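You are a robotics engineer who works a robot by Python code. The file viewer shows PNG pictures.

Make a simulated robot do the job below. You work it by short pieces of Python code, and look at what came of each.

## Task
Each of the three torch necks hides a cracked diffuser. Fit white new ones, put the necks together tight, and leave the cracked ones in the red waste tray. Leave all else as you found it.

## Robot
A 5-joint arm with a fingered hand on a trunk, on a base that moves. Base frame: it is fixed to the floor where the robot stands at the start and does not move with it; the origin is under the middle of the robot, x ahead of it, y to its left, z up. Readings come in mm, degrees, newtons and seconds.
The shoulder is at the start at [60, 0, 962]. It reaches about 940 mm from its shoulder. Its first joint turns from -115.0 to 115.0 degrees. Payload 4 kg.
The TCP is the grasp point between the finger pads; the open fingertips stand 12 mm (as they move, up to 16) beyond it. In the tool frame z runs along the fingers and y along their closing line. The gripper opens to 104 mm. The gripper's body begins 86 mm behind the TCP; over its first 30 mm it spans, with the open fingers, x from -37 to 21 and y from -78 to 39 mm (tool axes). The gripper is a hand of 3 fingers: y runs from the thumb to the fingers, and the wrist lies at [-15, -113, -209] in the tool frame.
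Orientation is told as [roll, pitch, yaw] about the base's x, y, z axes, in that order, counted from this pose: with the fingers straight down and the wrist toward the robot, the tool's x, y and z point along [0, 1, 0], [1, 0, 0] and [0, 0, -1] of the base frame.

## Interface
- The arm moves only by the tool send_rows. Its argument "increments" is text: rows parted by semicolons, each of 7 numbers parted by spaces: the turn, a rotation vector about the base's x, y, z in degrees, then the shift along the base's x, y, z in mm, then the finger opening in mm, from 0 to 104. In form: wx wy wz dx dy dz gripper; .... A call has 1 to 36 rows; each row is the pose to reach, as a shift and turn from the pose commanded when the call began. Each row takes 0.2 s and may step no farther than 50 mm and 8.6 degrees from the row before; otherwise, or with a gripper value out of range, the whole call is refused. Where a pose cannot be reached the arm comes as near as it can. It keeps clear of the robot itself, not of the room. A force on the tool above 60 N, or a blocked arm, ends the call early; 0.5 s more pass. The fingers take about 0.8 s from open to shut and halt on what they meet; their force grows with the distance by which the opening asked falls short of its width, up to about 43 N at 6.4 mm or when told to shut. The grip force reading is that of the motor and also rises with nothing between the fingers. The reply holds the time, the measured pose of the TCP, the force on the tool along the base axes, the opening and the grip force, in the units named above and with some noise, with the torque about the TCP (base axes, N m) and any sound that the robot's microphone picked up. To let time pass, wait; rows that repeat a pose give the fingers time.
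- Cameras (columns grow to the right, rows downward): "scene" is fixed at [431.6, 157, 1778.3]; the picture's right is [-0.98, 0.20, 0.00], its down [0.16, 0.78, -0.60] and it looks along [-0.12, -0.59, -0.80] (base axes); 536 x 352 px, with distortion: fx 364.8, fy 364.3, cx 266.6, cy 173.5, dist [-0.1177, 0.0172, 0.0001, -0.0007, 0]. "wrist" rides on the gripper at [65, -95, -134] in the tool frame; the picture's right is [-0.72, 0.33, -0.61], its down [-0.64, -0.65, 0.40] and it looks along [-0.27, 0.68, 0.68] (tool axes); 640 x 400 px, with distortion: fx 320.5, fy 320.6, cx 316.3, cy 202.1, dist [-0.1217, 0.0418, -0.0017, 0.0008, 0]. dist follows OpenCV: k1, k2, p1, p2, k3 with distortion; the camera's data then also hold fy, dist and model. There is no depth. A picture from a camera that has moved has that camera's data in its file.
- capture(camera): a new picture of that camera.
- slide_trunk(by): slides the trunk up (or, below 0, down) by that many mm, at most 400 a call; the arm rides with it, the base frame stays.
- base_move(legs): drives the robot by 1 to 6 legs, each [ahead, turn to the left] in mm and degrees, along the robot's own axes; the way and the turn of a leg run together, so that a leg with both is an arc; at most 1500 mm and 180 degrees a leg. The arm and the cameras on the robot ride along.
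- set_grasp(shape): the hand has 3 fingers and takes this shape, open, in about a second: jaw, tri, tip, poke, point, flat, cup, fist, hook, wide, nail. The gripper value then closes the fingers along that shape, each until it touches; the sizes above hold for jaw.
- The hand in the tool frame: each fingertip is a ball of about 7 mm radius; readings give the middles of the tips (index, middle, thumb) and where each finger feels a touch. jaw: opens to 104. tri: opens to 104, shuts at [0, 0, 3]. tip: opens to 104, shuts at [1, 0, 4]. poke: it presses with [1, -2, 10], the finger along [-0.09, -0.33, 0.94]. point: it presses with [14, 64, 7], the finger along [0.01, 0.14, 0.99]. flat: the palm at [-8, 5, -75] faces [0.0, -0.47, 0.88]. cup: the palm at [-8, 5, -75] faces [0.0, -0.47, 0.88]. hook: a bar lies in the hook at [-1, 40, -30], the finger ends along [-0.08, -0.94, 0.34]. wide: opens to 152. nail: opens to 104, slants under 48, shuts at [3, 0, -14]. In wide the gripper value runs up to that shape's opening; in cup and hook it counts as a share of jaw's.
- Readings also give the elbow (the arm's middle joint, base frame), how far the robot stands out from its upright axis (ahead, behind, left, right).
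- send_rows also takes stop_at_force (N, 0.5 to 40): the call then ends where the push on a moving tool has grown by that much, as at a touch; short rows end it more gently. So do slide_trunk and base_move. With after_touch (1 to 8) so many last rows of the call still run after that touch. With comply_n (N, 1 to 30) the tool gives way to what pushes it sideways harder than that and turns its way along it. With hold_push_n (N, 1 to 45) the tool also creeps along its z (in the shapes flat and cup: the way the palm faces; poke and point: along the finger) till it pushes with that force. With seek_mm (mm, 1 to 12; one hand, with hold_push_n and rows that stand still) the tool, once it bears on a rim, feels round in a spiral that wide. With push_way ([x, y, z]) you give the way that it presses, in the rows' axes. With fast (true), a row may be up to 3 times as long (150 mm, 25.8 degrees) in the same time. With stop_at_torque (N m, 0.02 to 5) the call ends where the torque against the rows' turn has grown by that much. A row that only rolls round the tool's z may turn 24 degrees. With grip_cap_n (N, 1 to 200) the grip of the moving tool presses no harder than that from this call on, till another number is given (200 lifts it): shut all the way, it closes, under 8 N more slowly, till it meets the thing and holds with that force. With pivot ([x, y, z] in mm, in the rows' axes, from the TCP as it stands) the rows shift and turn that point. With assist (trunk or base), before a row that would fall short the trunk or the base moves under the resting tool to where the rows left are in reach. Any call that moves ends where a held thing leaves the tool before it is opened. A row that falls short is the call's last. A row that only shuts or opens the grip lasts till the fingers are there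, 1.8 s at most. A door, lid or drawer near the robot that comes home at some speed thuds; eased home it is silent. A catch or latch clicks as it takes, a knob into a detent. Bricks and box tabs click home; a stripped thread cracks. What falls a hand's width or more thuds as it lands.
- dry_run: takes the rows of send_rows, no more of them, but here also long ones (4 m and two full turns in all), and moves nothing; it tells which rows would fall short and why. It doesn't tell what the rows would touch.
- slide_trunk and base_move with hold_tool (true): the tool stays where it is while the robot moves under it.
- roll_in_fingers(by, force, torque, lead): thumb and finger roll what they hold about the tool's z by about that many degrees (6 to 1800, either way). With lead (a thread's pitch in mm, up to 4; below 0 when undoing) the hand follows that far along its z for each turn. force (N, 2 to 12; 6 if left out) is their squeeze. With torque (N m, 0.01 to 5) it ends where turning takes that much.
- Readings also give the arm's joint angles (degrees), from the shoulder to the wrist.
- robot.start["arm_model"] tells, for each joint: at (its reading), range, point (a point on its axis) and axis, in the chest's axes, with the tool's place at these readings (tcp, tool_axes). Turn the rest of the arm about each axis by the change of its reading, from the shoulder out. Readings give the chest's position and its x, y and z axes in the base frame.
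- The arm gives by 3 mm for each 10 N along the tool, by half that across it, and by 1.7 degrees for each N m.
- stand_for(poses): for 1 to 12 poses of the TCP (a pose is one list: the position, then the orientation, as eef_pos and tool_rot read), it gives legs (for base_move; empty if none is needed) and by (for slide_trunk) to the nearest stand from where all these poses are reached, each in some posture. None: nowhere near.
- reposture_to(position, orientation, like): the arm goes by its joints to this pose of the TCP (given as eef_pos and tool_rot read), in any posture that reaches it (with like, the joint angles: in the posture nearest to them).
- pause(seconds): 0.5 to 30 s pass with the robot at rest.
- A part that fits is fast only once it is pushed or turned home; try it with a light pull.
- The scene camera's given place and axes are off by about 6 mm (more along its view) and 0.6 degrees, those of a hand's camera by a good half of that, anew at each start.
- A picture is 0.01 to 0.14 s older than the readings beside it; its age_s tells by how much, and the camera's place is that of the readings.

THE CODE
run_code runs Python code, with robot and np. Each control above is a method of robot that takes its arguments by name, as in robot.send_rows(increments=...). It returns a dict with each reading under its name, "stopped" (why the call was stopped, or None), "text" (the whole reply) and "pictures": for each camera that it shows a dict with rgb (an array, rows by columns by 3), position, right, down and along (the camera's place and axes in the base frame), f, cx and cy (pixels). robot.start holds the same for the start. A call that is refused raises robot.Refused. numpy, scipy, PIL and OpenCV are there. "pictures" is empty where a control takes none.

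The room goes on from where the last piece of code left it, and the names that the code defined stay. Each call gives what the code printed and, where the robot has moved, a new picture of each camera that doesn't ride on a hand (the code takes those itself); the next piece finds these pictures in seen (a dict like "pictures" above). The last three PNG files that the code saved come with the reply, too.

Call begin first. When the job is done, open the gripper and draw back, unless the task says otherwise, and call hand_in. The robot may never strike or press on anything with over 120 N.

Request:
begin()

```text
The code runs in /workdir/runs/start0.
t: 0.0
eef_pos: [-74.1, -608.2, 1203.6]
tool_rot: [-0.3, 0.0, -103.3]
force: [-0.3, 0.1, -0.4]
moment: [0.01, -0.06, 0.01]
grip_width: 103.6
finger_force: 0.1
shape: jaw
fingertips: [[5.4, 57.5, 3.3], [-10.9, 58.6, 4.1], [0.2, -59.3, 1.3]]
joint angles: [103.8, 29.0, 0.0, 38.2, 0.0, 75.7, -0.5]
elbow: [11.3, -196.2, 1241.3]
trunk travel left (down, up): [-475.0, 515.0]
robot x, y, heading: [0.2, -0.1, -0.2]
stands out: [286.0, 286.0, 326.0, 683.0]
chest position: [1.0, 0.1, 962.3]
chest axes: [[1.0, 0.0, 0.0], [0.0, 1.0, 0.0001], [0.0, -0.0001, 1.0]]
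at 0 s; pictures: scene
```

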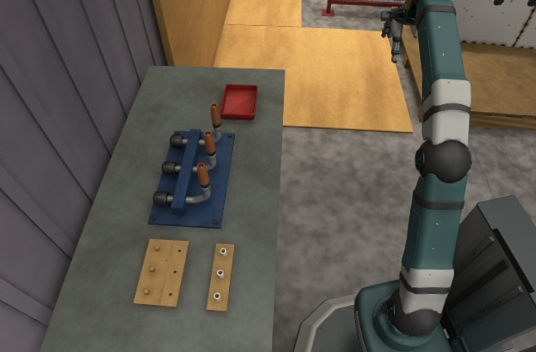

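```python
import json
from PIL import Image
s=robot.start
for k,v in s.items():
    if k!='pictures': print(k,':',v)
for k,p in s['pictures'].items():
    print(k,{a:b for a,b in p.items() if a!='rgb'})
im=Image.fromarray(s['pictures']['scene']['rgb'])
im.crop((120,70,300,330)).resize((900,1300),Image.LANCZOS).save('a.png')
r=robot.capture(camera='wrist')
print(r.keys())
p=r['pictures']['wrist']
print({a:b for a,b in p.items() if a!='rgb'})
Image.fromarray(p['rgb']).save('w.png')
```

```text
stopped : None
text : t: 0.0
eef_pos: [-74.1, -608.2, 1203.6]
tool_rot: [-0.3, 0.0, -103.3]
force: [-0.3, 0.1, -0.4]
moment: [0.01, -0.06, 0.01]
grip_width: 103.6
finger_force: 0.1
shape: jaw
fingertips: [[5.4, 57.5, 3.3], [-10.9, 58.6, 4.1], [0.2, -59.3, 1.3]]
joint angles: [103.8, 29.0, 0.0, 38.2, 0.0, 75.7, -0.5]
elbow: [11.3, -196.2, 1241.3]
trunk travel left (down, up): [-475.0, 515.0]
robot x, y, heading: [0.2, -0.1, -0.2]
stands out: [286.0, 286.0, 326.0, 683.0]
chest position: [1.0, 0.1, 962.3]
chest axes: [[1.0, 0.0, 0.0], [0.0, 1.0, 0.0001], [0.0, -0.0001, 1.0]]
t : 0.0
eef_pos : [-74.1, -608.2, 1203.6]
tool_rot : [-0.3, 0.0, -103.3]
force : [-0.3, 0.1, -0.4]
moment : [0.01, -0.06, 0.01]
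grip_width : 103.6
finger_force : 0.1
shape : jaw
fingertips : [[5.4, 57.5, 3.3], [-10.9, 58.6, 4.1], [0.2, -59.3, 1.3]]
joint angles : [103.8, 29.0, 0.0, 38.2, 0.0, 75.7, -0.5]
elbow : [11.3, -196.2, 1241.3]
trunk travel left (down, up) : [-475.0, 515.0]
robot x, y, heading : [0.2, -0.1, -0.2]
stands out : [286.0, 286.0, 326.0, 683.0]
chest position : [1.0, 0.1, 962.3]
chest axes : [[1.0, 0.0, 0.0], [0.0, 1.0, 0.0001], [0.0, -0.0001, 1.0]]
arm_model : {'at': [103.77, 29.04, 0.0, 38.21, 0.0, 75.74, -0.52], 'range': [[-112.0, 112.0], [-18.0, 155.0], [0.0, 0.0], [2.0, 147.0], [0.0, 0.0], [-115.0, 115.0], [-172.0, 172.0]], 'point': [[60.0, 0.1, -99.9], [60.0, 0.1, 0.1], [48.3, -47.9, 89.1], [13.1, -191.7, 278.6], [-8.4, -279.3, 357.0], [-61.3, -495.3, 450.2], [-71.3, -536.2, 394.3]], 'axis': [[0.0, -0.0001, -1.0], [0.9713, -0.2379, 0.0], [0.0, 0.0, 0.0], [0.9713, -0.2379, 0.0], [0.0, 0.0, 0.0], [0.9713, -0.2379, 0.0], [-0.1432, -0.5846, -0.7986]], 'slides': [False, False, False, False, False, False, False], 'tcp': [-73.9, -608.9, 240.9], 'tool_axes': [[0.973, -0.2309, -0.0055], [-0.2309, -0.973, 0.0001], [-0.0053, 0.0012, -1.0]]}
scene {'position': array([ 431.6,  157. , 1778.3]), 'right': array([-0.9806,  0.1963,  0.    ]), 'down': array([ 0.1566,  0.7824, -0.6028]), 'along': array([-0.1183, -0.591 , -0.7979]), 'f': 364.8, 'cx': 266.6, 'cy': 173.5, 'fy': 364.3, 'dist': array([-1.177e-01,  1.720e-02,  1.000e-04, -7.000e-04,  0.000e+00]), 'model': 'radial', 'age_s': 0.086}
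wrist {'position': array([  12.5, -531.3, 1336.9]), 'right': array([-0.7716, -0.1527,  0.6175]), 'down': array([-0.4751,  0.7839, -0.3998]), 'along': array([-0.423 , -0.6019, -0.6774]), 'f': 320.5, 'cx': 316.3, 'cy': 202.1, 'fy': 320.6, 'dist': array([-0.1217,  0.0418, -0.0017,  0.0008,  0.    ]), 'model': 'radial', 'age_s': 0.107}
dict_keys(['stopped', 'text', 'taken', 'pictures'])
{'position': array([  12.5, -531.3, 1336.9]), 'right': array([-0.7716, -0.1527,  0.6175]), 'down': array([-0.4751,  0.7839, -0.3998]), 'along': array([-0.423 , -0.6019, -0.6774]), 'f': 320.5, 'cx': 316.3, 'cy': 202.1, 'fy': 320.6, 'dist': array([-0.1217,  0.0418, -0.0017,  0.0008,  0.    ]), 'model': 'radial', 'age_s': 0.107}
at 0 s; pictures: a.png, w.png
```

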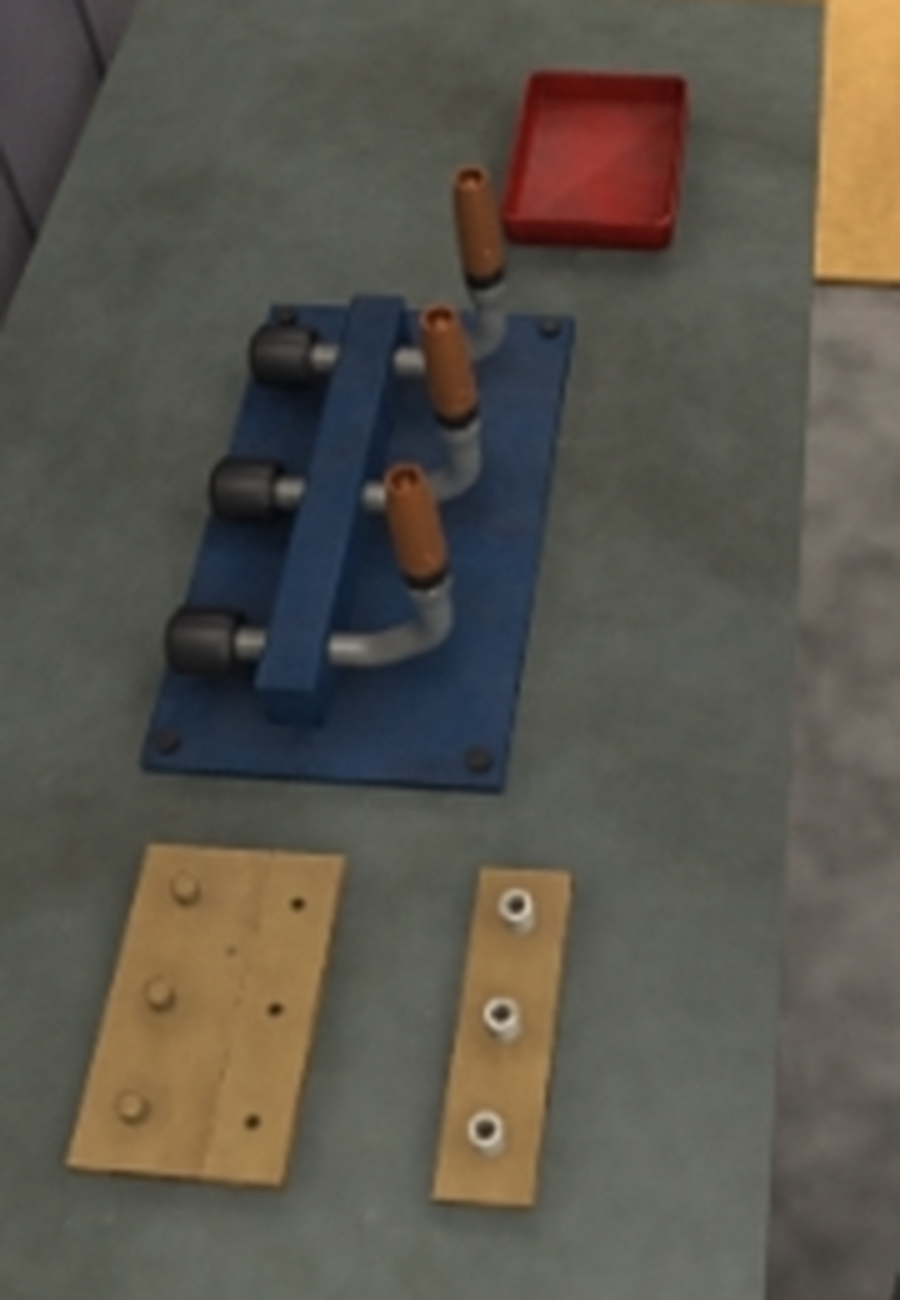

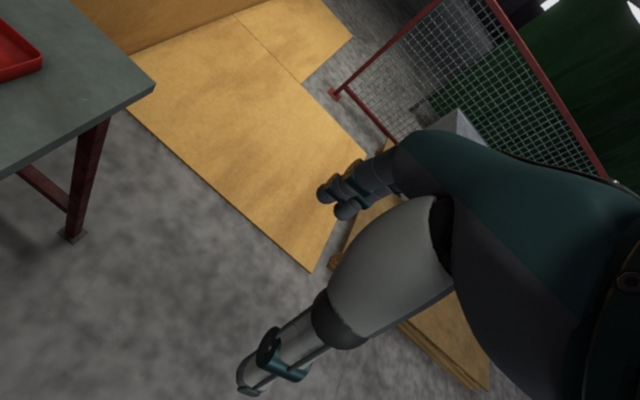

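```python
import cv2
from scipy.spatial.transform import Rotation as Rot
np.set_printoptions(precision=2,suppress=True,linewidth=150)
def K(p): return np.array([[p['f'],0,p['cx']],[0,p['fy'],p['cy']],[0,0,1]])
def Rc(p):
    M=np.array([p['right'],p['down'],p['along']]).T
    U,S,Vt=np.linalg.svd(M); return U@Vt
def ray(p,uv):
    x=cv2.undistortPointsIter(np.array([[uv]],float),K(p),np.array(p['dist']),None,None,(3,50,1e-9))[0,0]
    d=Rc(p)@np.array([x[0],x[1],1.]); return np.array(p['position'],float),d/np.linalg.norm(d)
def onz(p,uv,z):
    o,d=ray(p,uv); return o+d*(z-o[2])/d[2]
def proj(p,X):
    X=np.atleast_2d(np.array(X,float)); Y=(X-p['position'])@Rc(p)
    return cv2.projectPoints(Y,np.zeros(3),np.zeros(3),K(p),np.array(p['dist']))[0][:,0].squeeze()
def tri(obs):
    A=np.zeros((3,3));b=np.zeros(3);rs=[]
    for p,uv in obs:
        o,d=ray(p,uv);M=np.eye(3)-np.outer(d,d);A+=M;b+=M@o;rs.append((o,M))
    X=np.linalg.solve(A,b); return X,[round(float(np.linalg.norm(M@(X-o))),2) for o,M in rs]
S0=robot.start['pictures']['scene']; W0=p
print(tri([(S0,(285,70)),(W0,(155,83))]))
print(tri([(S0,(257,85.5)),(W0,(42,55))]))
X,_=tri([(S0,(285,70)),(W0,(155,83))]); zt=X[2]
for n,uv in dict(tr=(239,102),d1=(223,251),d2=(220,273),d3=(217,296),h1=(179.5,251),h2=(175,272),h3=(170.5,294),p1=(157,248),p2=(152,269),p3=(146,291),e1=(272,351),c1=(221,228),c2=(235,133),c3=(149,224),c4=(174,131)).items():
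    print(n,onz(S0,uv,zt))
```

```text
(array([  114.21, -1017.92,   852.95]), [11.84, 11.84])
(array([ 250.01, -908.97,  883.16]), [10.34, 10.34])
tr [ 329.84 -879.18  852.95]
d1 [ 464.73 -289.26  852.95]
d2 [ 480.97 -227.24  852.95]
d3 [ 496.57 -166.52  852.95]
h1 [ 583.45 -311.86  852.95]
h2 [ 599.45 -252.3   852.95]
h3 [ 614.8  -193.65  852.95]
p1 [ 645.39 -332.64  852.95]
p2 [ 660.83 -272.11  852.95]
p3 [ 678.23 -212.99  852.95]
e1 [385.43  -7.56 852.95]
c1 [ 461.06 -361.8   852.95]
c2 [ 367.46 -723.4   852.95]
c3 [ 666.7  -414.57  852.95]
c4 [ 577.13 -776.55  852.95]
at 0 s; pictures: none, as the robot has not moved
```

```python
im=Image.fromarray(S0['rgb']); im.resize((1608,1056),Image.LANCZOS).save('a.png')
for uv in [(300,325),(355,293),(295,350),(450,280),(477,203),(520,197),(412,131),(465,112),(285,127)]:
    print(uv,onz(S0,uv,0),onz(S0,uv,200),onz(S0,uv,600))
print(robot.stand_for(poses=[[330,-880,920,0,0,-73],[678,-213,900,0,0,-19],[430,-650,1100,0,0,-60]]))
```

```text
(300, 325) [ 189.28 -247.97    0.  ] [ 216.53 -202.43  200.  ] [ 271.04 -111.34  600.  ]
(355, 293) [-117.18 -342.08    0.  ] [ -55.46 -285.95  200.  ] [  67.98 -173.69  600.  ]
(295, 350) [ 239.03 -142.33    0.  ] [ 260.69 -108.66  200.  ] [304.   -41.34 600.  ]
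(450, 280) [-628.43 -294.67    0.  ] [-509.21 -243.87  200.  ] [-270.77 -142.28  600.  ]
(477, 203) [-1025.84  -695.06    -0.  ] [-861.92 -599.23  200.  ] [-534.1  -407.57  600.  ]
(520, 197) [-1333.74  -673.82     0.  ] [-1135.2   -580.38   200.  ] [-738.11 -393.5   600.  ]
(412, 131) [ -882.21 -1323.23     0.  ] [ -734.45 -1156.75   200.  ] [-438.93 -823.8   600.  ]
(465, 112) [-1371.97 -1429.91    -0.  ] [-1169.12 -1251.44   200.  ] [-763.44 -894.49  600.  ]
(285, 127) [  -32.06 -1523.65     0.  ] [   20.09 -1334.63   200.  ] [ 124.38 -956.6   600.  ]
{'stopped': None, 'text': 'legs: None\nby: None', 'legs': None, 'by': None, 'pictures': {}}
at 0 s; pictures: scene, a.png
```

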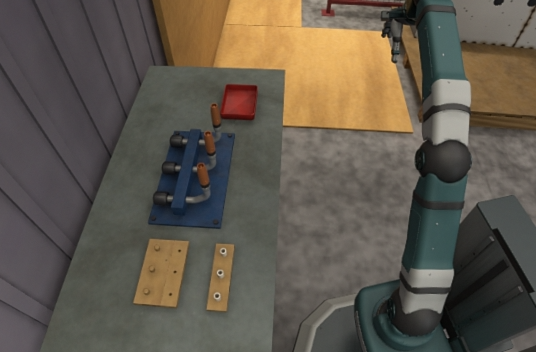

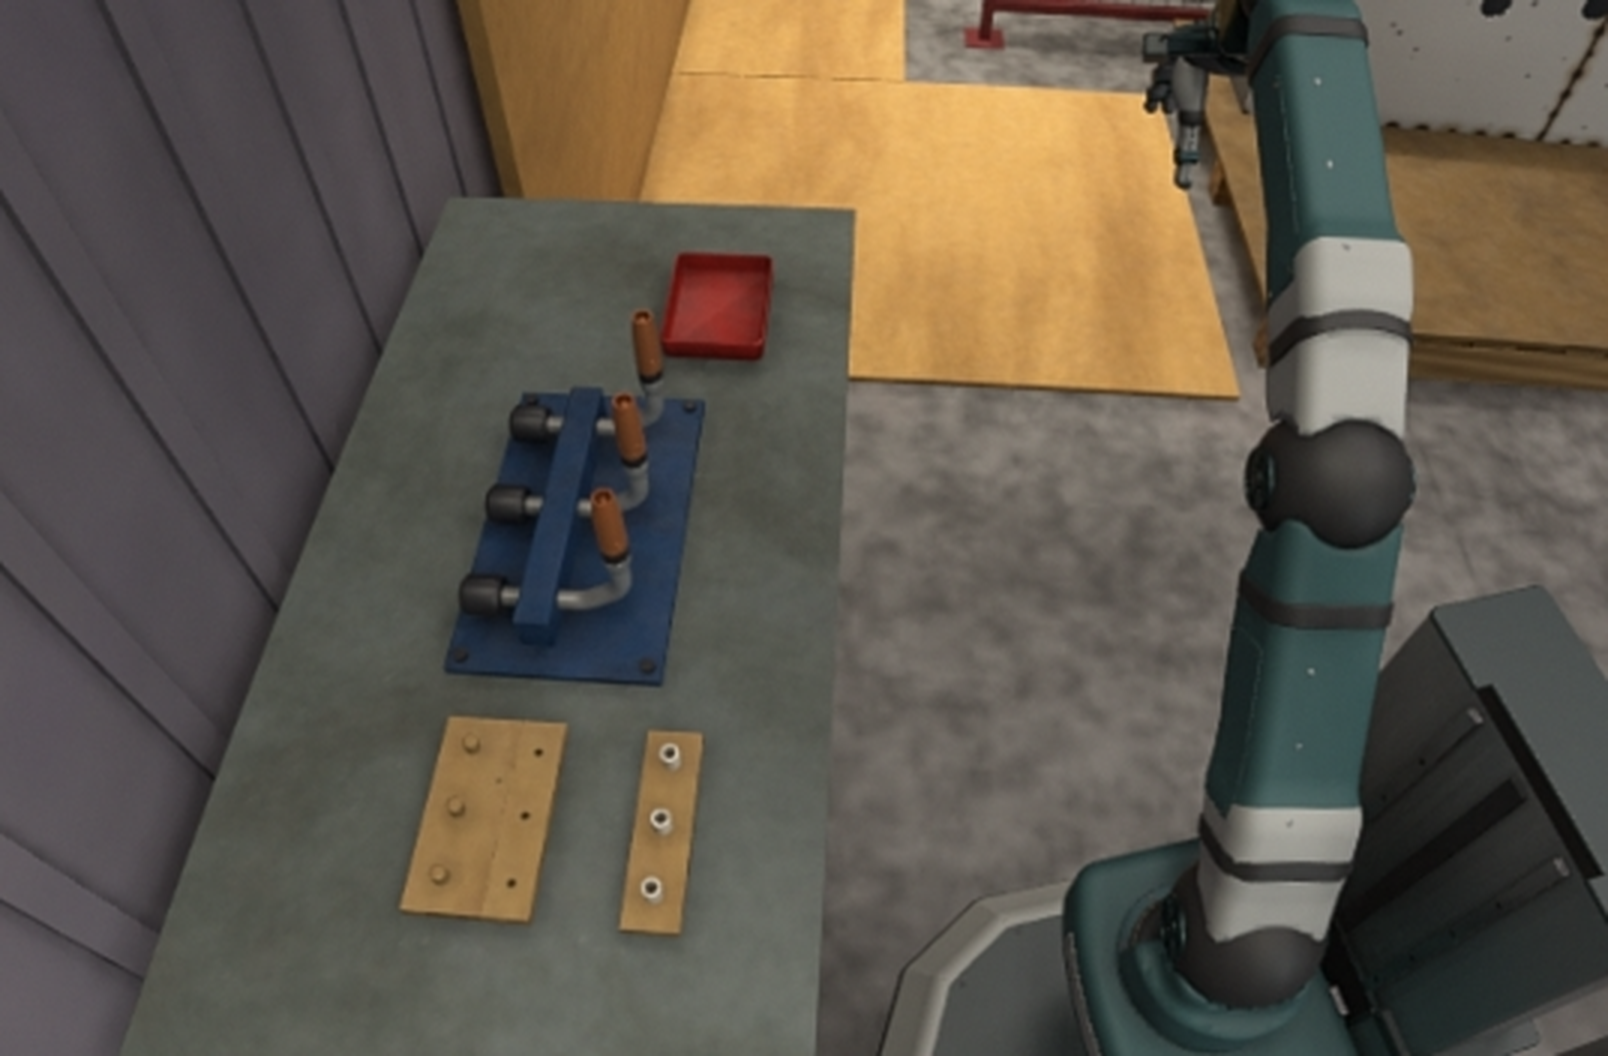

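```python
R0=np.array([[0,1,0],[1,0,0],[0,0,-1.]]).T
def Rtool(rpy): return Rot.from_euler('xyz',rpy,degrees=True).as_matrix()@R0
class St: pass
st=St(); st.r=robot.start; st.g=104.
def upd(r):
    if 'eef_pos' in r: st.r=r
    return r
def show(r=None):
    r=r or st.r
    print('t',r['t'],'pos',r['eef_pos'],'rot',r['tool_rot'],'F',r['force'],'M',r['moment'],'w',r['grip_width'],'ff',r['finger_force'],'stop',r['stopped'])
def shoulder():
    r=st.r; return np.array(r['chest position'])+60*np.array(r['chest axes'][0])
def yaw_for(P):
    d=np.array(P[:2])-shoulder()[:2]
    return np.degrees(np.arctan2(d[1],d[0])-np.arcsin(15/np.linalg.norm(d)))
def fmt(rows): return '; '.join(' '.join('%.3f'%x for x in r) for r in rows)
def rows_to(P,pitch=0,g=None,step=40,n=None,rs=7):
    P0=np.array(st.r['eef_pos'],float); Ra=Rtool(st.r['tool_rot']); P=np.array(P,float)
    g=st.g if g is None else g
    Rb=Rtool([0,pitch,yaw_for(P)])
    ang=np.degrees(Rot.from_matrix(Rb@Ra.T).magnitude())
    n=n or int(max(1,np.ceil(np.linalg.norm(P-P0)/step),np.ceil(ang/rs*1.2)))
    p0=st.r['tool_rot'][1]
    rows=[]
    for i in range(1,n+1):
        s=i/n; Q=P0+(P-P0)*s
        R=Rtool([0,p0+(pitch-p0)*s,yaw_for(Q)])
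        rows.append(list(Rot.from_matrix(R@Ra.T).as_rotvec(degrees=True))+list(Q-P0)+[g])
    return rows
def go(P,pitch=0,g=None,step=40,n=None,**kw):
    rows=rows_to(P,pitch,g,step,n)
    if g is not None: st.g=g
    r=upd(robot.send_rows(increments=fmt(rows),**kw)); show(r); return r
def cap(name=None,cam='wrist'):
    r=robot.capture(camera=cam); p=r['pictures'][cam]
    p['tcp']=np.array(st.r['eef_pos']); p['rot']=np.array(st.r['tool_rot'])
    if name: Image.fromarray(p['rgb']).resize((1280,800),Image.LANCZOS).save(name)
    return p
r=upd(robot.slide_trunk(by=130)); print(r['text'])
r=go([330,-420,1300]); print(r['text'])
W1=cap('w.png')
```

```text
t: 2.1
eef_pos: [-74.6, -610.3, 1332.2]
tool_rot: [-0.3, -0.1, -103.2]
force: [0.7, -1.0, -0.1]
moment: [-0.01, 0.0, -0.02]
grip_width: 103.6
finger_force: 0.0
shape: jaw
fingertips: [[5.4, 57.5, 3.3], [-10.9, 58.6, 4.1], [0.2, -59.3, 1.3]]
joint angles: [103.8, 29.1, 0.0, 38.2, 0.0, 75.7, -0.5]
elbow: [12.8, -190.8, 1370.2]
trunk travel left (down, up): [-605.0, 385.0]
robot x, y, heading: [0.2, -0.1, -0.2]
stands out: [286.0, 286.0, 326.0, 683.0]
chest position: [0.4, -0.8, 1090.7]
chest axes: [[1.0, 0.0, 0.0], [0.0, 1.0, 0.0002], [0.0, -0.0002, 1.0]]
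t 5.2 pos [330.8, -418.9, 1299.1] rot [0.2, 0.2, -59.3] F [0.2, 0.8, 0.6] M [-0.01, 0.0, -0.01] w 103.6 ff 0.0 stop None
t: 5.2
eef_pos: [330.8, -418.9, 1299.1]
tool_rot: [0.2, 0.2, -59.3]
force: [0.2, 0.8, 0.6]
moment: [-0.01, 0.0, -0.01]
grip_width: 103.6
finger_force: 0.0
shape: jaw
fingertips: [[5.4, 57.5, 3.3], [-10.9, 58.6, 4.1], [0.2, -59.3, 1.3]]
joint angles: [58.8, 0.2, 0.0, 83.3, 0.0, 59.7, 0.4]
elbow: [81.0, -32.8, 1430.5]
joints allow a turn about the tool's z of: [0.0, 0.0]
trunk travel left (down, up): [-605.0, 385.0]
robot x, y, heading: [0.2, -0.1, -0.2]
stands out: [377.0, 286.0, 326.0, 495.0]
chest position: [0.6, -0.6, 1090.7]
chest axes: [[1.0, 0.0, -0.0002], [0.0, 1.0, 0.0], [0.0002, 0.0, 1.0]]
at 5 s; pictures: scene, w.png
```

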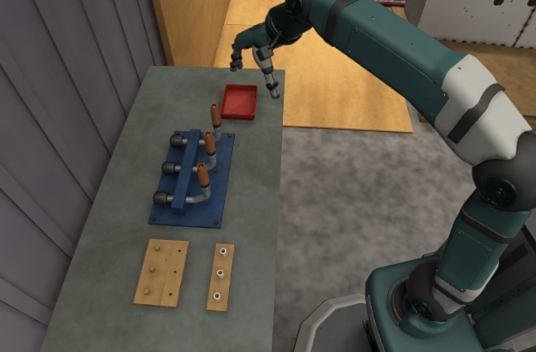

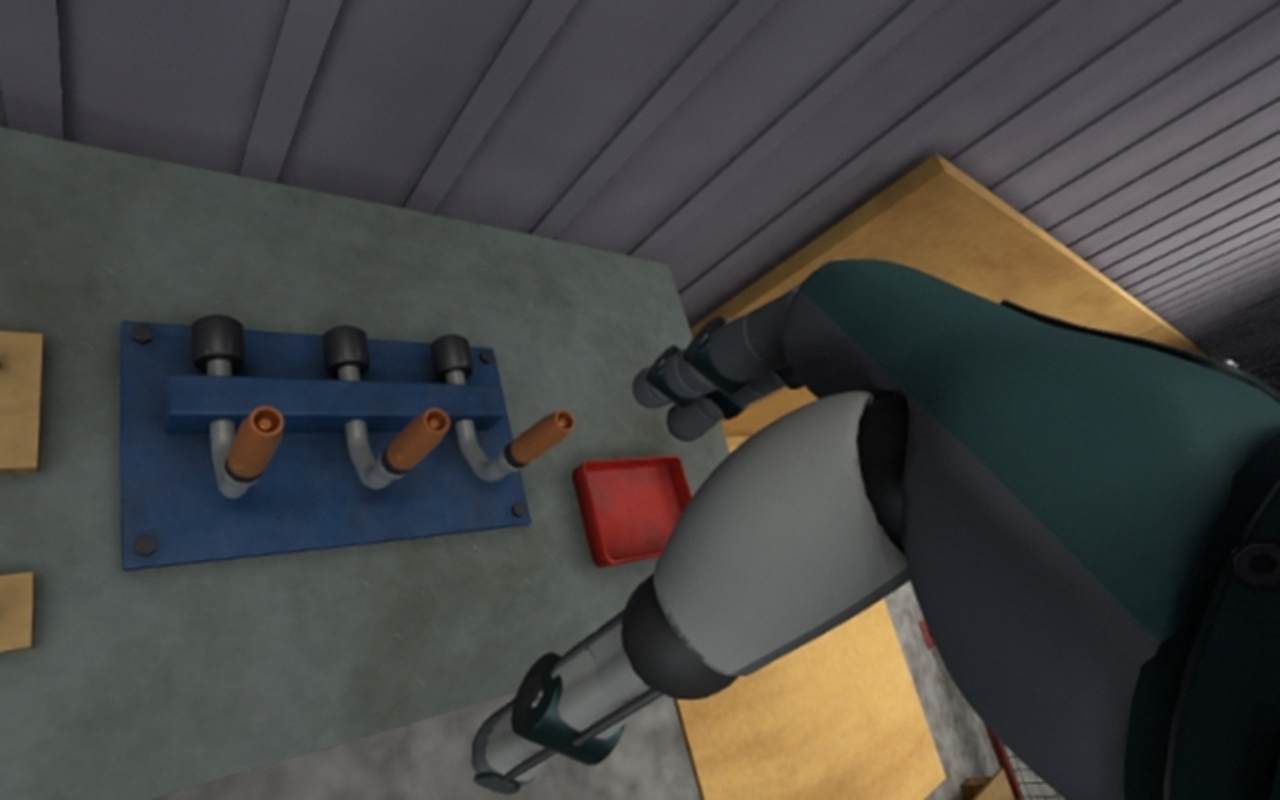

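```python
h=lambda u,v:((u+0.5)/2-0.5,(v+0.5)/2-0.5)
sc=lambda u,v:(120+(u+0.5)/5-0.5,70+(v+0.5)/5-0.5)
nrm=np.array([0.966,-0.259]);tn=np.array([0.259,0.966])
for n,a,b in [('n1',(404,478),(266,421)),('n2',(438,317),(435,420)),('n3',(470,176),(564,421)),('bolt',(479,759),(146,545)),('bolt2',(167,741),(141,334)),('bolt3',(548,326),(519,510)),('trayc',(507,222),(576,470)),('bc',(571,871),(34,648))]:
    X,e=tri([(S0,sc(*a)),(W1,h(*b))]); print(n,X,e,X[:2]@nrm,X[:2]@tn)
```

```text
n1 [ 476.28 -423.38 1064.63] [8.29, 8.29] 569.7410368707725 -285.624577518075
n2 [ 448.07 -523.49 1069.53] [9.55, 9.55] 568.4193647256817 -389.64570304634617
n3 [ 419.27 -625.37 1071.08] [11.23, 11.23] 566.9821442208463 -495.5209678360896
bolt [ 466.98 -364.36  885.61] [6.33, 6.33] 545.4734080771542 -231.0193350150323
bolt2 [ 642.84 -414.53  872.84] [8.14, 8.14] 728.3478120994636 -233.94342534766284
bolt3 [ 382.49 -650.86  918.18] [10.21, 10.21] 538.0576318428841 -529.6685666932689
trayc [ 395.85 -715.82  947.58] [13.62, 13.62] 567.7867394531642 -588.9538163414372
bc [ 426.2  -288.4   882.58] [6.32, 6.32] 486.40600202811095 -168.20954385290358
at 5 s; pictures: none, as the robot has not moved
```

```python
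r=go([500,-200,1300]); r=go([520,0,1300])
r=upd(robot.base_move(legs=[[0,-105],[310,0],[0,90]])); print(r['text'])
W2=cap('w.png')
```

```text
t 7.7 pos [500.6, -201.7, 1300.1] rot [-0.2, 0.0, -25.9] F [0.0, -0.1, 0.3] M [0.01, -0.02, 0.0] w 103.6 ff 0.0 stop None
t 9.4 pos [517.9, 0.3, 1299.8] rot [0.0, -0.4, -2.0] F [0.9, 0.6, -0.8] M [-0.01, 0.02, 0.01] w 103.6 ff 0.1 stop None
t: 19.6
eef_pos: [413.9, -435.7, 1300.7]
tool_rot: [-0.1, -0.2, -17.5]
force: [0.2, -0.7, -0.5]
moment: [0.02, -0.02, 0.0]
grip_width: 103.6
finger_force: 0.1
shape: jaw
fingertips: [[5.4, 57.5, 3.3], [-10.9, 58.6, 4.1], [0.2, -59.3, 1.3]]
joint angles: [1.8, -7.0, 0.0, 90.6, 0.0, 59.2, -0.2]
elbow: [-31.8, -308.6, 1431.8]
trunk travel left (down, up): [-605.0, 385.0]
robot x, y, heading: [-88.3, -297.1, -15.7]
stands out: [594.0, 286.0, 326.0, 326.0]
chest position: [-85.5, -294.8, 1092.3]
chest axes: [[0.962, -0.273, 0.0], [0.273, 0.962, -0.0001], [0.0, 0.0001, 1.0]]
at 20 s; pictures: scene, w.png
```

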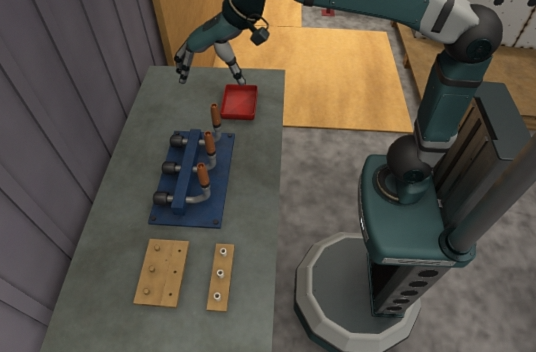

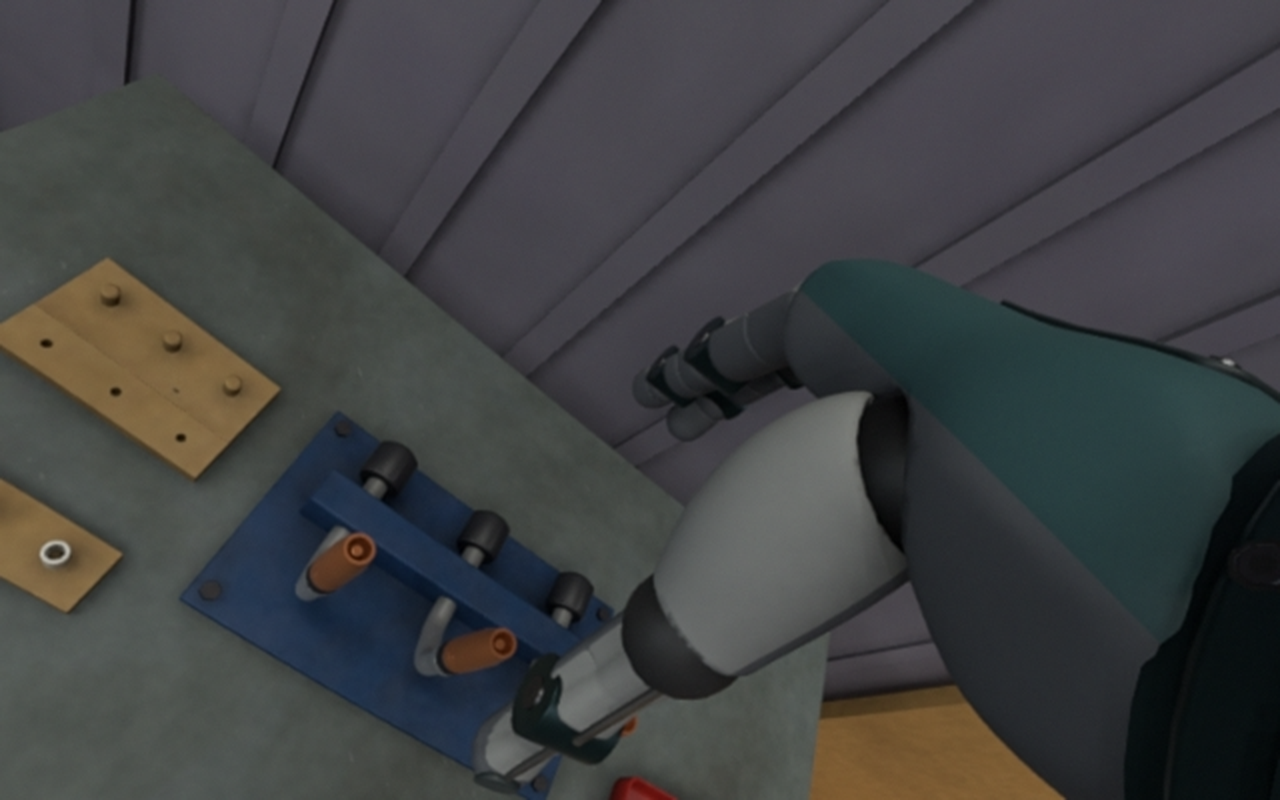

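```python
r=upd(robot.set_grasp(shape='tip')); print(r['text'])
V={}
r=go([380,-470,1150]); r=upd(robot.pause(seconds=0.5)); V['a']=cap('a.png')
r=go([360,-600,1150]); r=upd(robot.pause(seconds=0.5)); V['b']=cap('b.png')
r=go([440,-330,1150]); r=upd(robot.pause(seconds=0.5)); V['c']=cap('c.png')
```

```text
t: 20.5
eef_pos: [413.7, -436.1, 1300.7]
tool_rot: [0.0, -0.2, -17.6]
force: [0.7, -1.2, 0.6]
moment: [0.0, 0.0, 0.0]
grip_width: 103.5
finger_force: 0.1
shape: tip
fingertips: [[-0.2, 57.7, 2.0], [-8.7, -3.4, -42.0], [0.2, -59.3, 1.3]]
joint angles: [1.8, -7.0, 0.0, 90.6, 0.0, 59.2, -0.1]
elbow: [-31.8, -308.6, 1431.8]
trunk travel left (down, up): [-605.0, 385.0]
robot x, y, heading: [-88.3, -297.1, -15.8]
stands out: [586.0, 286.0, 326.0, 326.0]
chest position: [-85.5, -294.8, 1092.3]
chest axes: [[0.9617, -0.2741, 0.0], [0.2741, 0.9617, -0.0001], [0.0, 0.0001, 1.0]]
t 21.8 pos [381.7, -468.6, 1149.0] rot [0.0, -0.1, -23.0] F [0.8, 0.9, -0.2] M [-0.01, -0.01, -0.02] w 104.0 ff 0.0 stop None
t 24.2 pos [359.2, -601.0, 1149.8] rot [-0.2, 0.2, -38.7] F [-0.2, 0.2, -0.1] M [0.02, 0.01, 0.0] w 104.0 ff 0.0 stop None
t 27.5 pos [439.7, -332.0, 1149.7] rot [-0.2, 0.1, -4.2] F [0.3, -0.9, -0.1] M [0.0, -0.03, 0.01] w 104.0 ff 0.0 stop None
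at 28 s; pictures: scene, a.png, b.png, c.png
```

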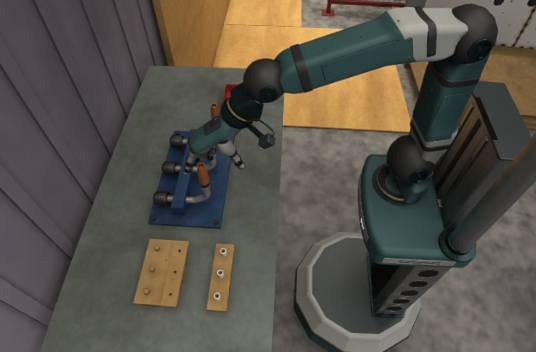

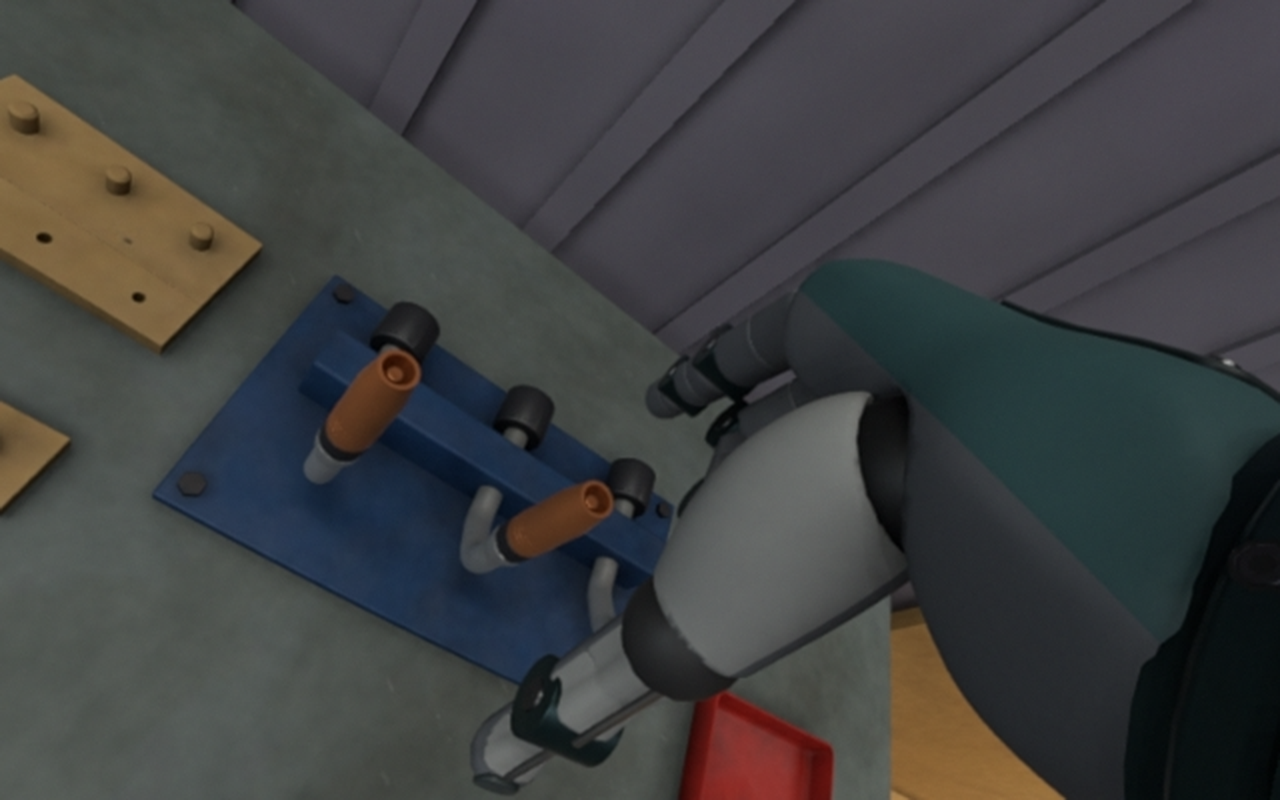

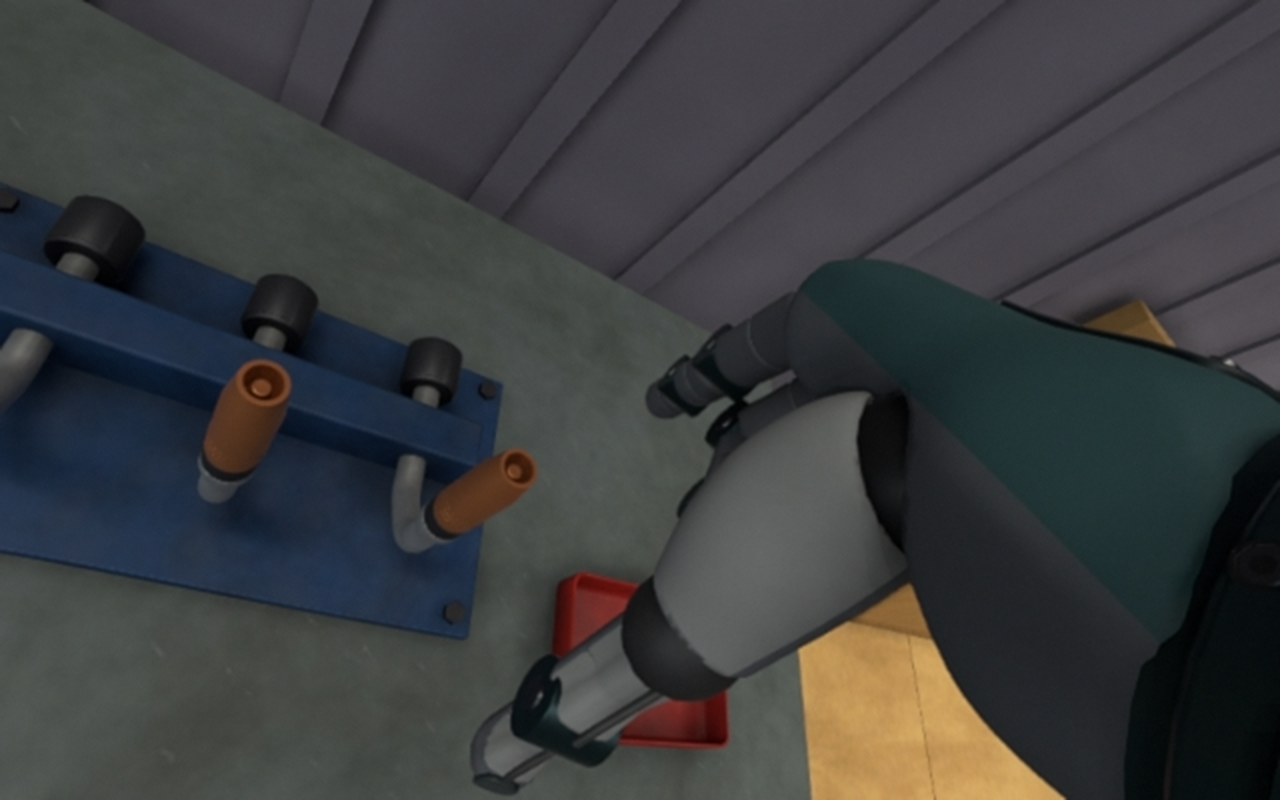

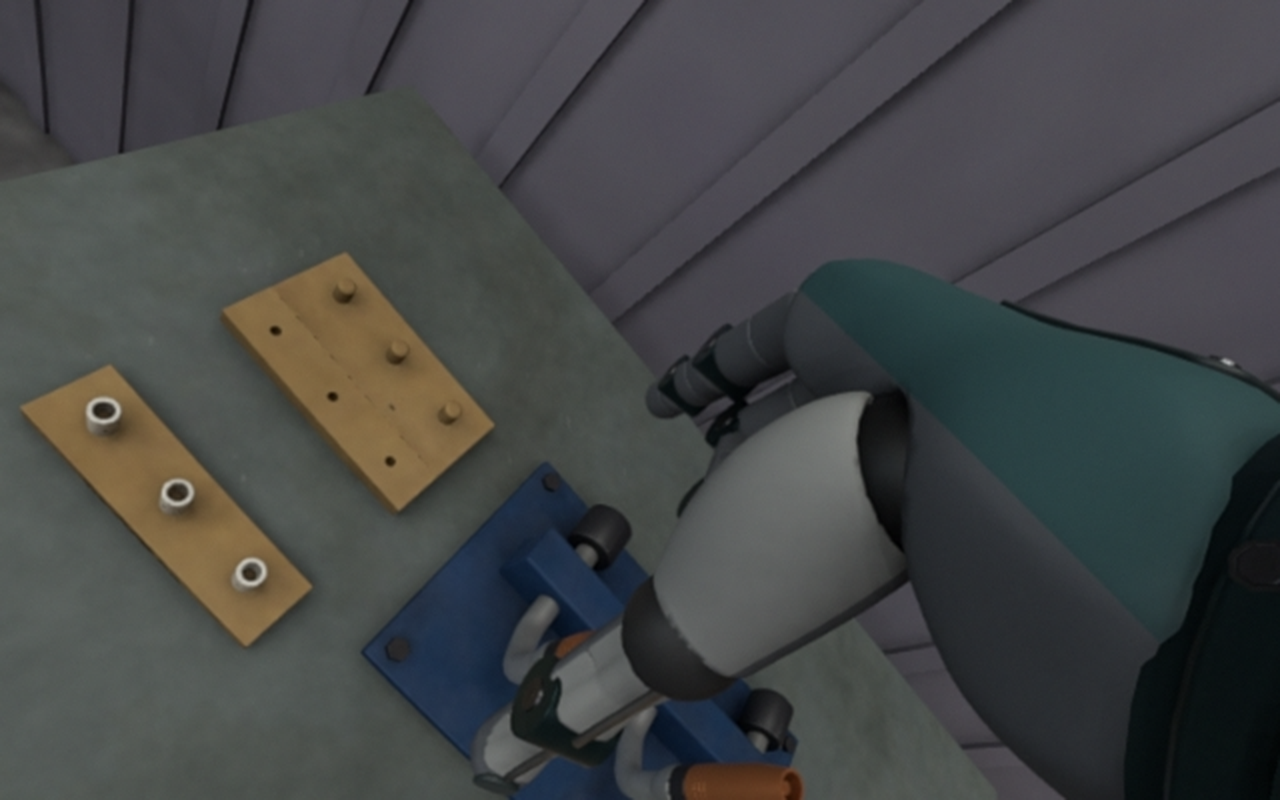

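```python
V['1']=W1;V['2']=W2
obs={
'n1':{'1':(266,421),'2':(359,549),'a':(398,370)},
'n2':{'1':(435,420),'2':(502,643),'a':(596,499),'b':(263,383)},
'n3':{'1':(564,421),'b':(518,468)},
'bA':{'1':(146,545),'2':(210,590),'a':(192,484),'c':(398,649)},
'bB':{'1':(141,334),'2':(342,428),'a':(343,293),'c':(550,482)},
'bC':{'1':(519,510),'b':(453,611)},
'bD':{'1':(486,356),'a':(664,510),'b':(487,389),'2':(604,614)},
'h1':{'2':(180.5,437.5),'a':(138.5,297),'c':(390,461)},
'h2':{'2':(115,391.5),'a':(44,237.5),'c':(332.5,396.5)},
'h3':{'2':(46,343),'c':(275,330.5)},
'p1':{'2':(233,383),'a':(202,232),'c':(451,409)},
'p2':{'2':(173,339),'a':(118,175),'c':(398,349)},
'p3':{'2':(110,292),'a':(22,111),'c':(345,287)},
'd1':{'2':(55,552),'c':(251,572)},
}
P={}
for n,o in obs.items():
    X,e=tri([(V[k],h(*uv)) for k,uv in o.items()]); P[n]=X; print(n,X,e)
```

```text
n1 [ 474.74 -426.45 1041.22] [1.81, 2.03, 1.52]
n2 [ 443.71 -531.48 1044.81] [2.74, 1.72, 2.19, 0.24]
n3 [ 416.68 -642.36 1038.02] [0.35, 0.35]
bA [ 463.02 -365.05  862.61] [2.9, 1.87, 1.38, 1.74]
bB [ 637.69 -412.75  860.36] [3.26, 2.25, 1.42, 2.54]
bC [ 376.45 -684.02  859.34] [0.55, 0.55]
bD [ 549.12 -731.35  861.79] [2.84, 2.26, 0.28, 1.81]
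h1 [ 568.17 -296.4   865.68] [1.64, 1.49, 0.64]
h2 [ 583.84 -238.86  866.32] [1.73, 1.56, 0.86]
h3 [ 596.96 -181.79  871.06] [1.01, 1.01]
p1 [ 627.89 -311.87  874.46] [1.34, 1.69, 0.69]
p2 [ 642.32 -254.46  876.44] [1.17, 1.75, 1.0]
p3 [ 657.98 -196.68  877.27] [1.23, 1.6, 1.0]
d1 [ 450.62 -264.59  891.85] [0.51, 0.51]
at 28 s; pictures: none, as the robot has not moved
```

```python
def view(k,Pp,pitch=0,name=None):
    go(Pp,pitch); upd(robot.pause(seconds=0.5)); V[k]=cap(name); return V[k]
view('d',[440,-260,1120],0)
view('e',[420,-260,990],0,'a.png')
view('f',[540,-290,980],0,'b.png')
view('g',[560,-290,1000],25,'c.png')
```

```text
t 29.0 pos [440.0, -262.1, 1121.3] rot [-0.1, -0.1, 4.4] F [0.0, -0.5, -0.3] M [-0.01, 0.01, 0.0] w 104.0 ff 0.1 stop None
t 30.8 pos [420.6, -259.0, 989.6] rot [0.1, -0.1, 4.5] F [0.0, 0.1, 0.4] M [0.01, -0.03, 0.0] w 104.0 ff 0.0 stop None
t 32.6 pos [538.7, -290.9, 979.9] rot [-0.2, 0.2, 0.5] F [0.4, 0.0, 0.0] M [-0.03, 0.03, -0.02] w 104.0 ff 0.0 stop None
t 34.7 pos [558.7, -289.2, 1001.3] rot [0.0, 24.8, 0.6] F [-0.5, -0.4, 0.3] M [0.02, 0.01, -0.02] w 104.0 ff 0.1 stop None
at 35 s; pictures: scene, a.png, b.png, c.png
```

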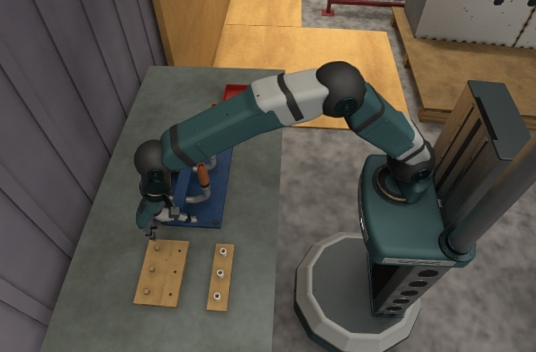

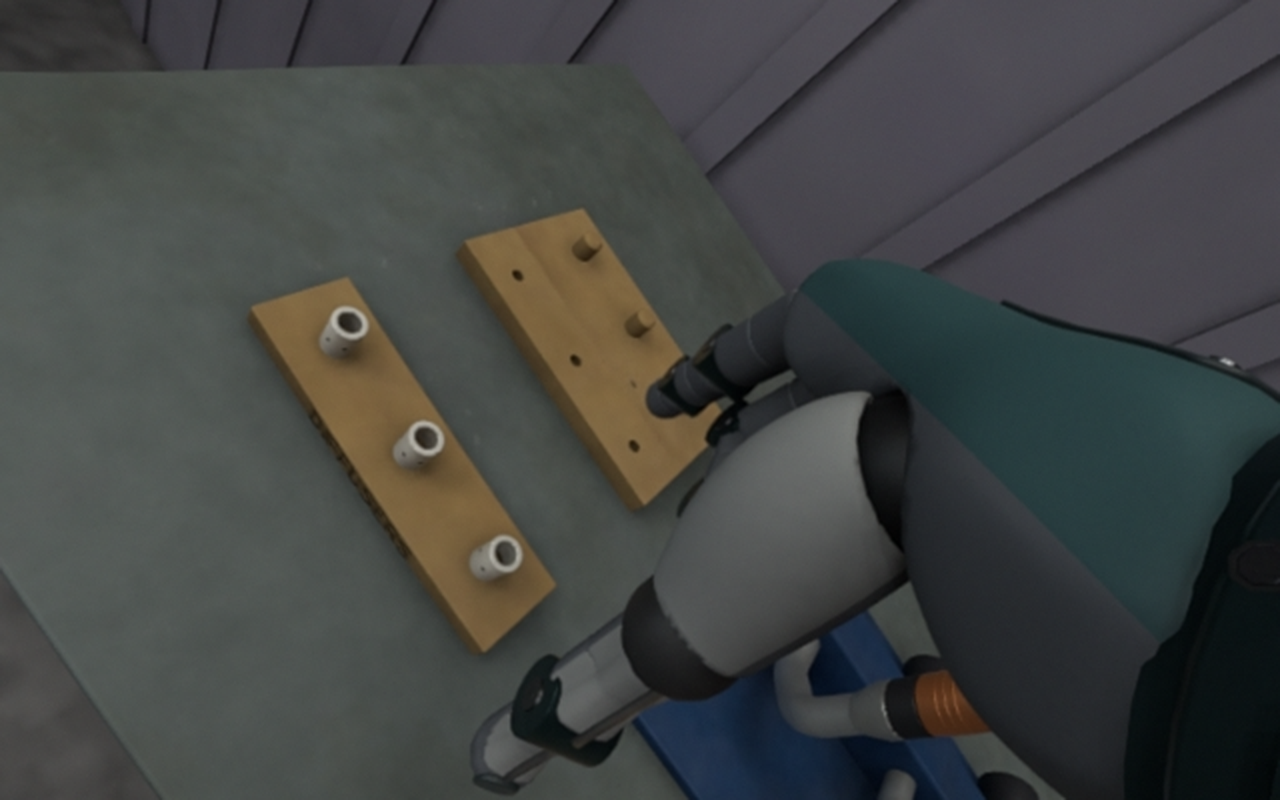

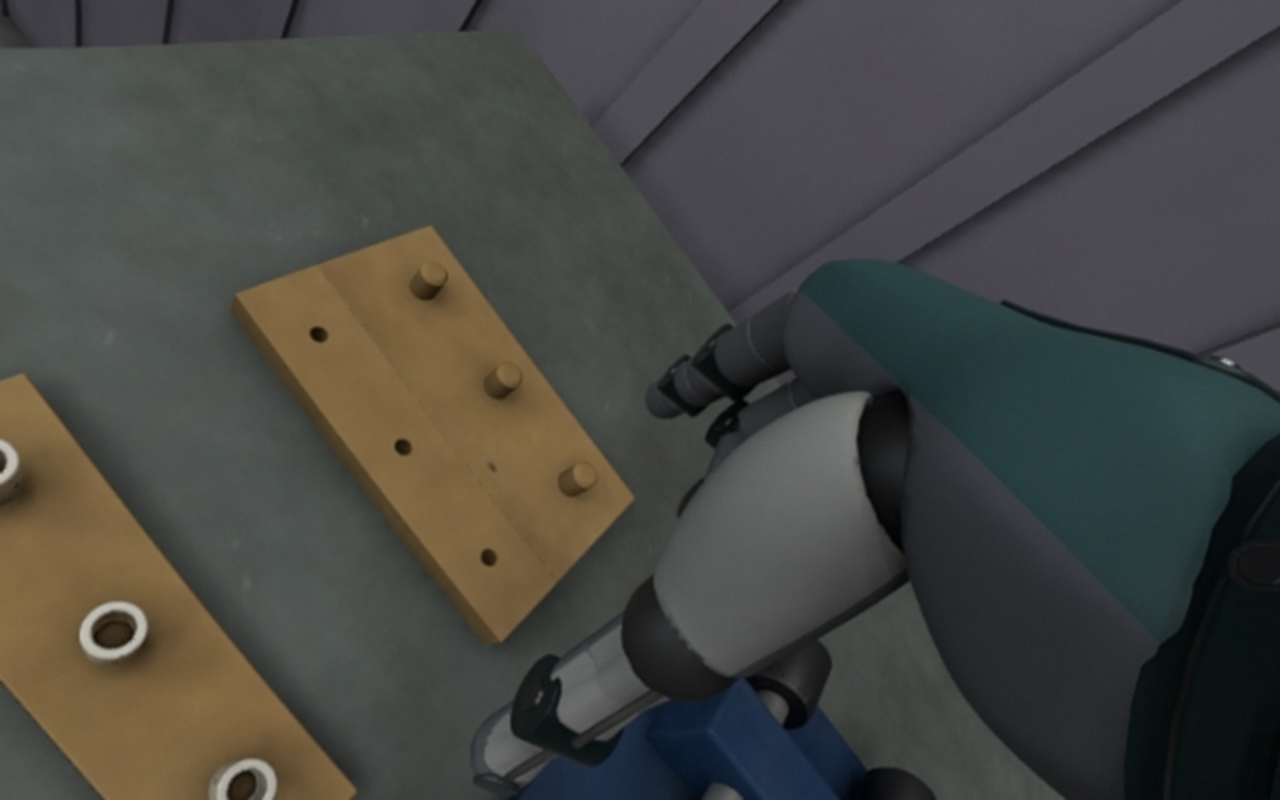

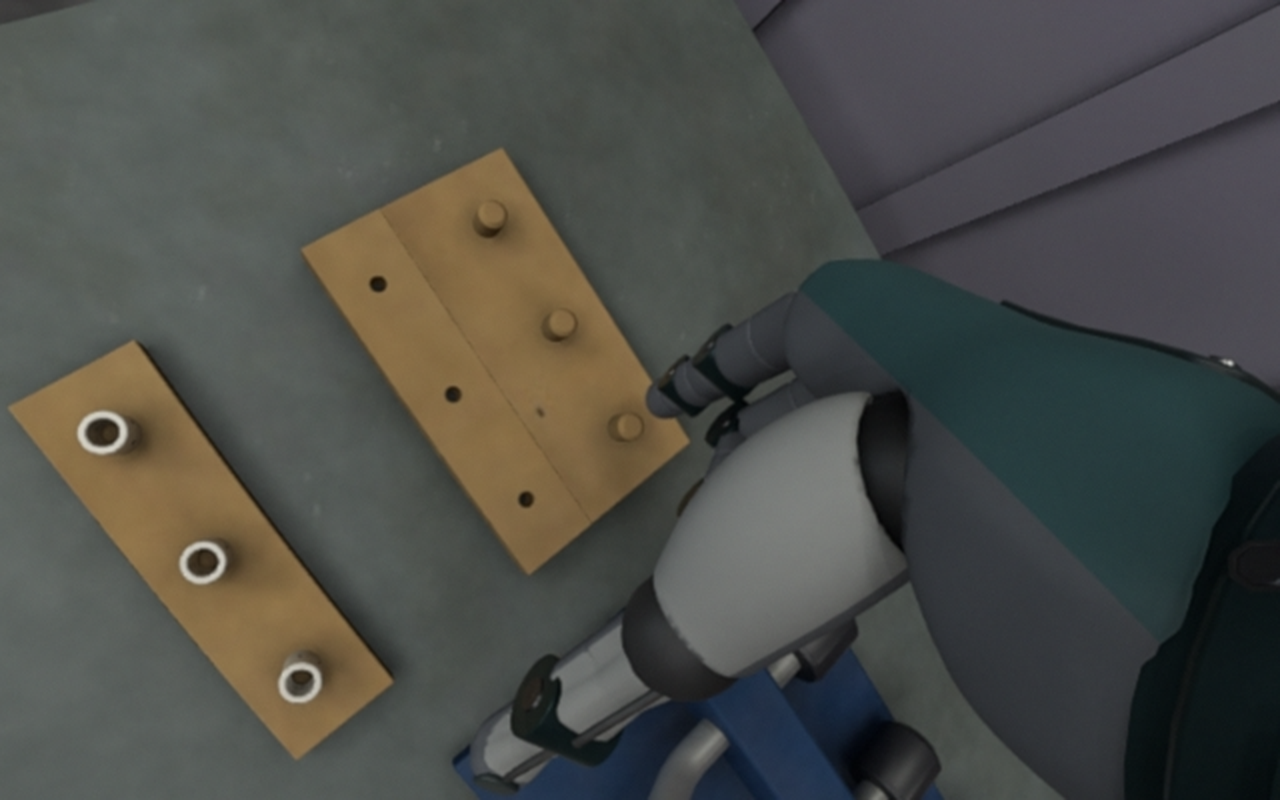

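```python
go([440,-250,1020],0)
view('h',[370,-240,930],-15,'a.png')
go([350,-300,1000],0)
view('i',[370,-470,1010],0,'b.png')
view('j',[330,-600,1010],0,'c.png')
```

```text
t 36.6 pos [440.3, -249.5, 1022.6] rot [-0.1, -0.2, 5.7] F [0.2, -0.4, 0.3] M [-0.01, -0.03, 0.01] w 104.0 ff 0.1 stop None
t 37.4 pos [385.7, -242.2, 953.2] rot [-0.1, -11.0, 7.5] F [0.5, 0.6, 0.4] M [0.0, 0.0, 0.02] w 104.0 ff 0.0 stop None
t 39.1 pos [351.7, -298.5, 997.9] rot [0.2, 0.1, -0.6] F [0.5, -1.0, 0.7] M [-0.01, 0.01, -0.02] w 104.0 ff 0.0 stop None
t 40.7 pos [370.0, -468.5, 1012.9] rot [0.2, -0.1, -24.0] F [0.6, 0.8, -0.1] M [0.03, 0.01, 0.03] w 104.0 ff 0.1 stop None
t 42.6 pos [330.8, -598.7, 1009.0] rot [0.1, -0.2, -40.6] F [-0.7, 0.0, -0.1] M [-0.01, -0.02, 0.04] w 104.0 ff 0.0 stop None
at 43 s; pictures: scene, a.png, b.png, c.png
```

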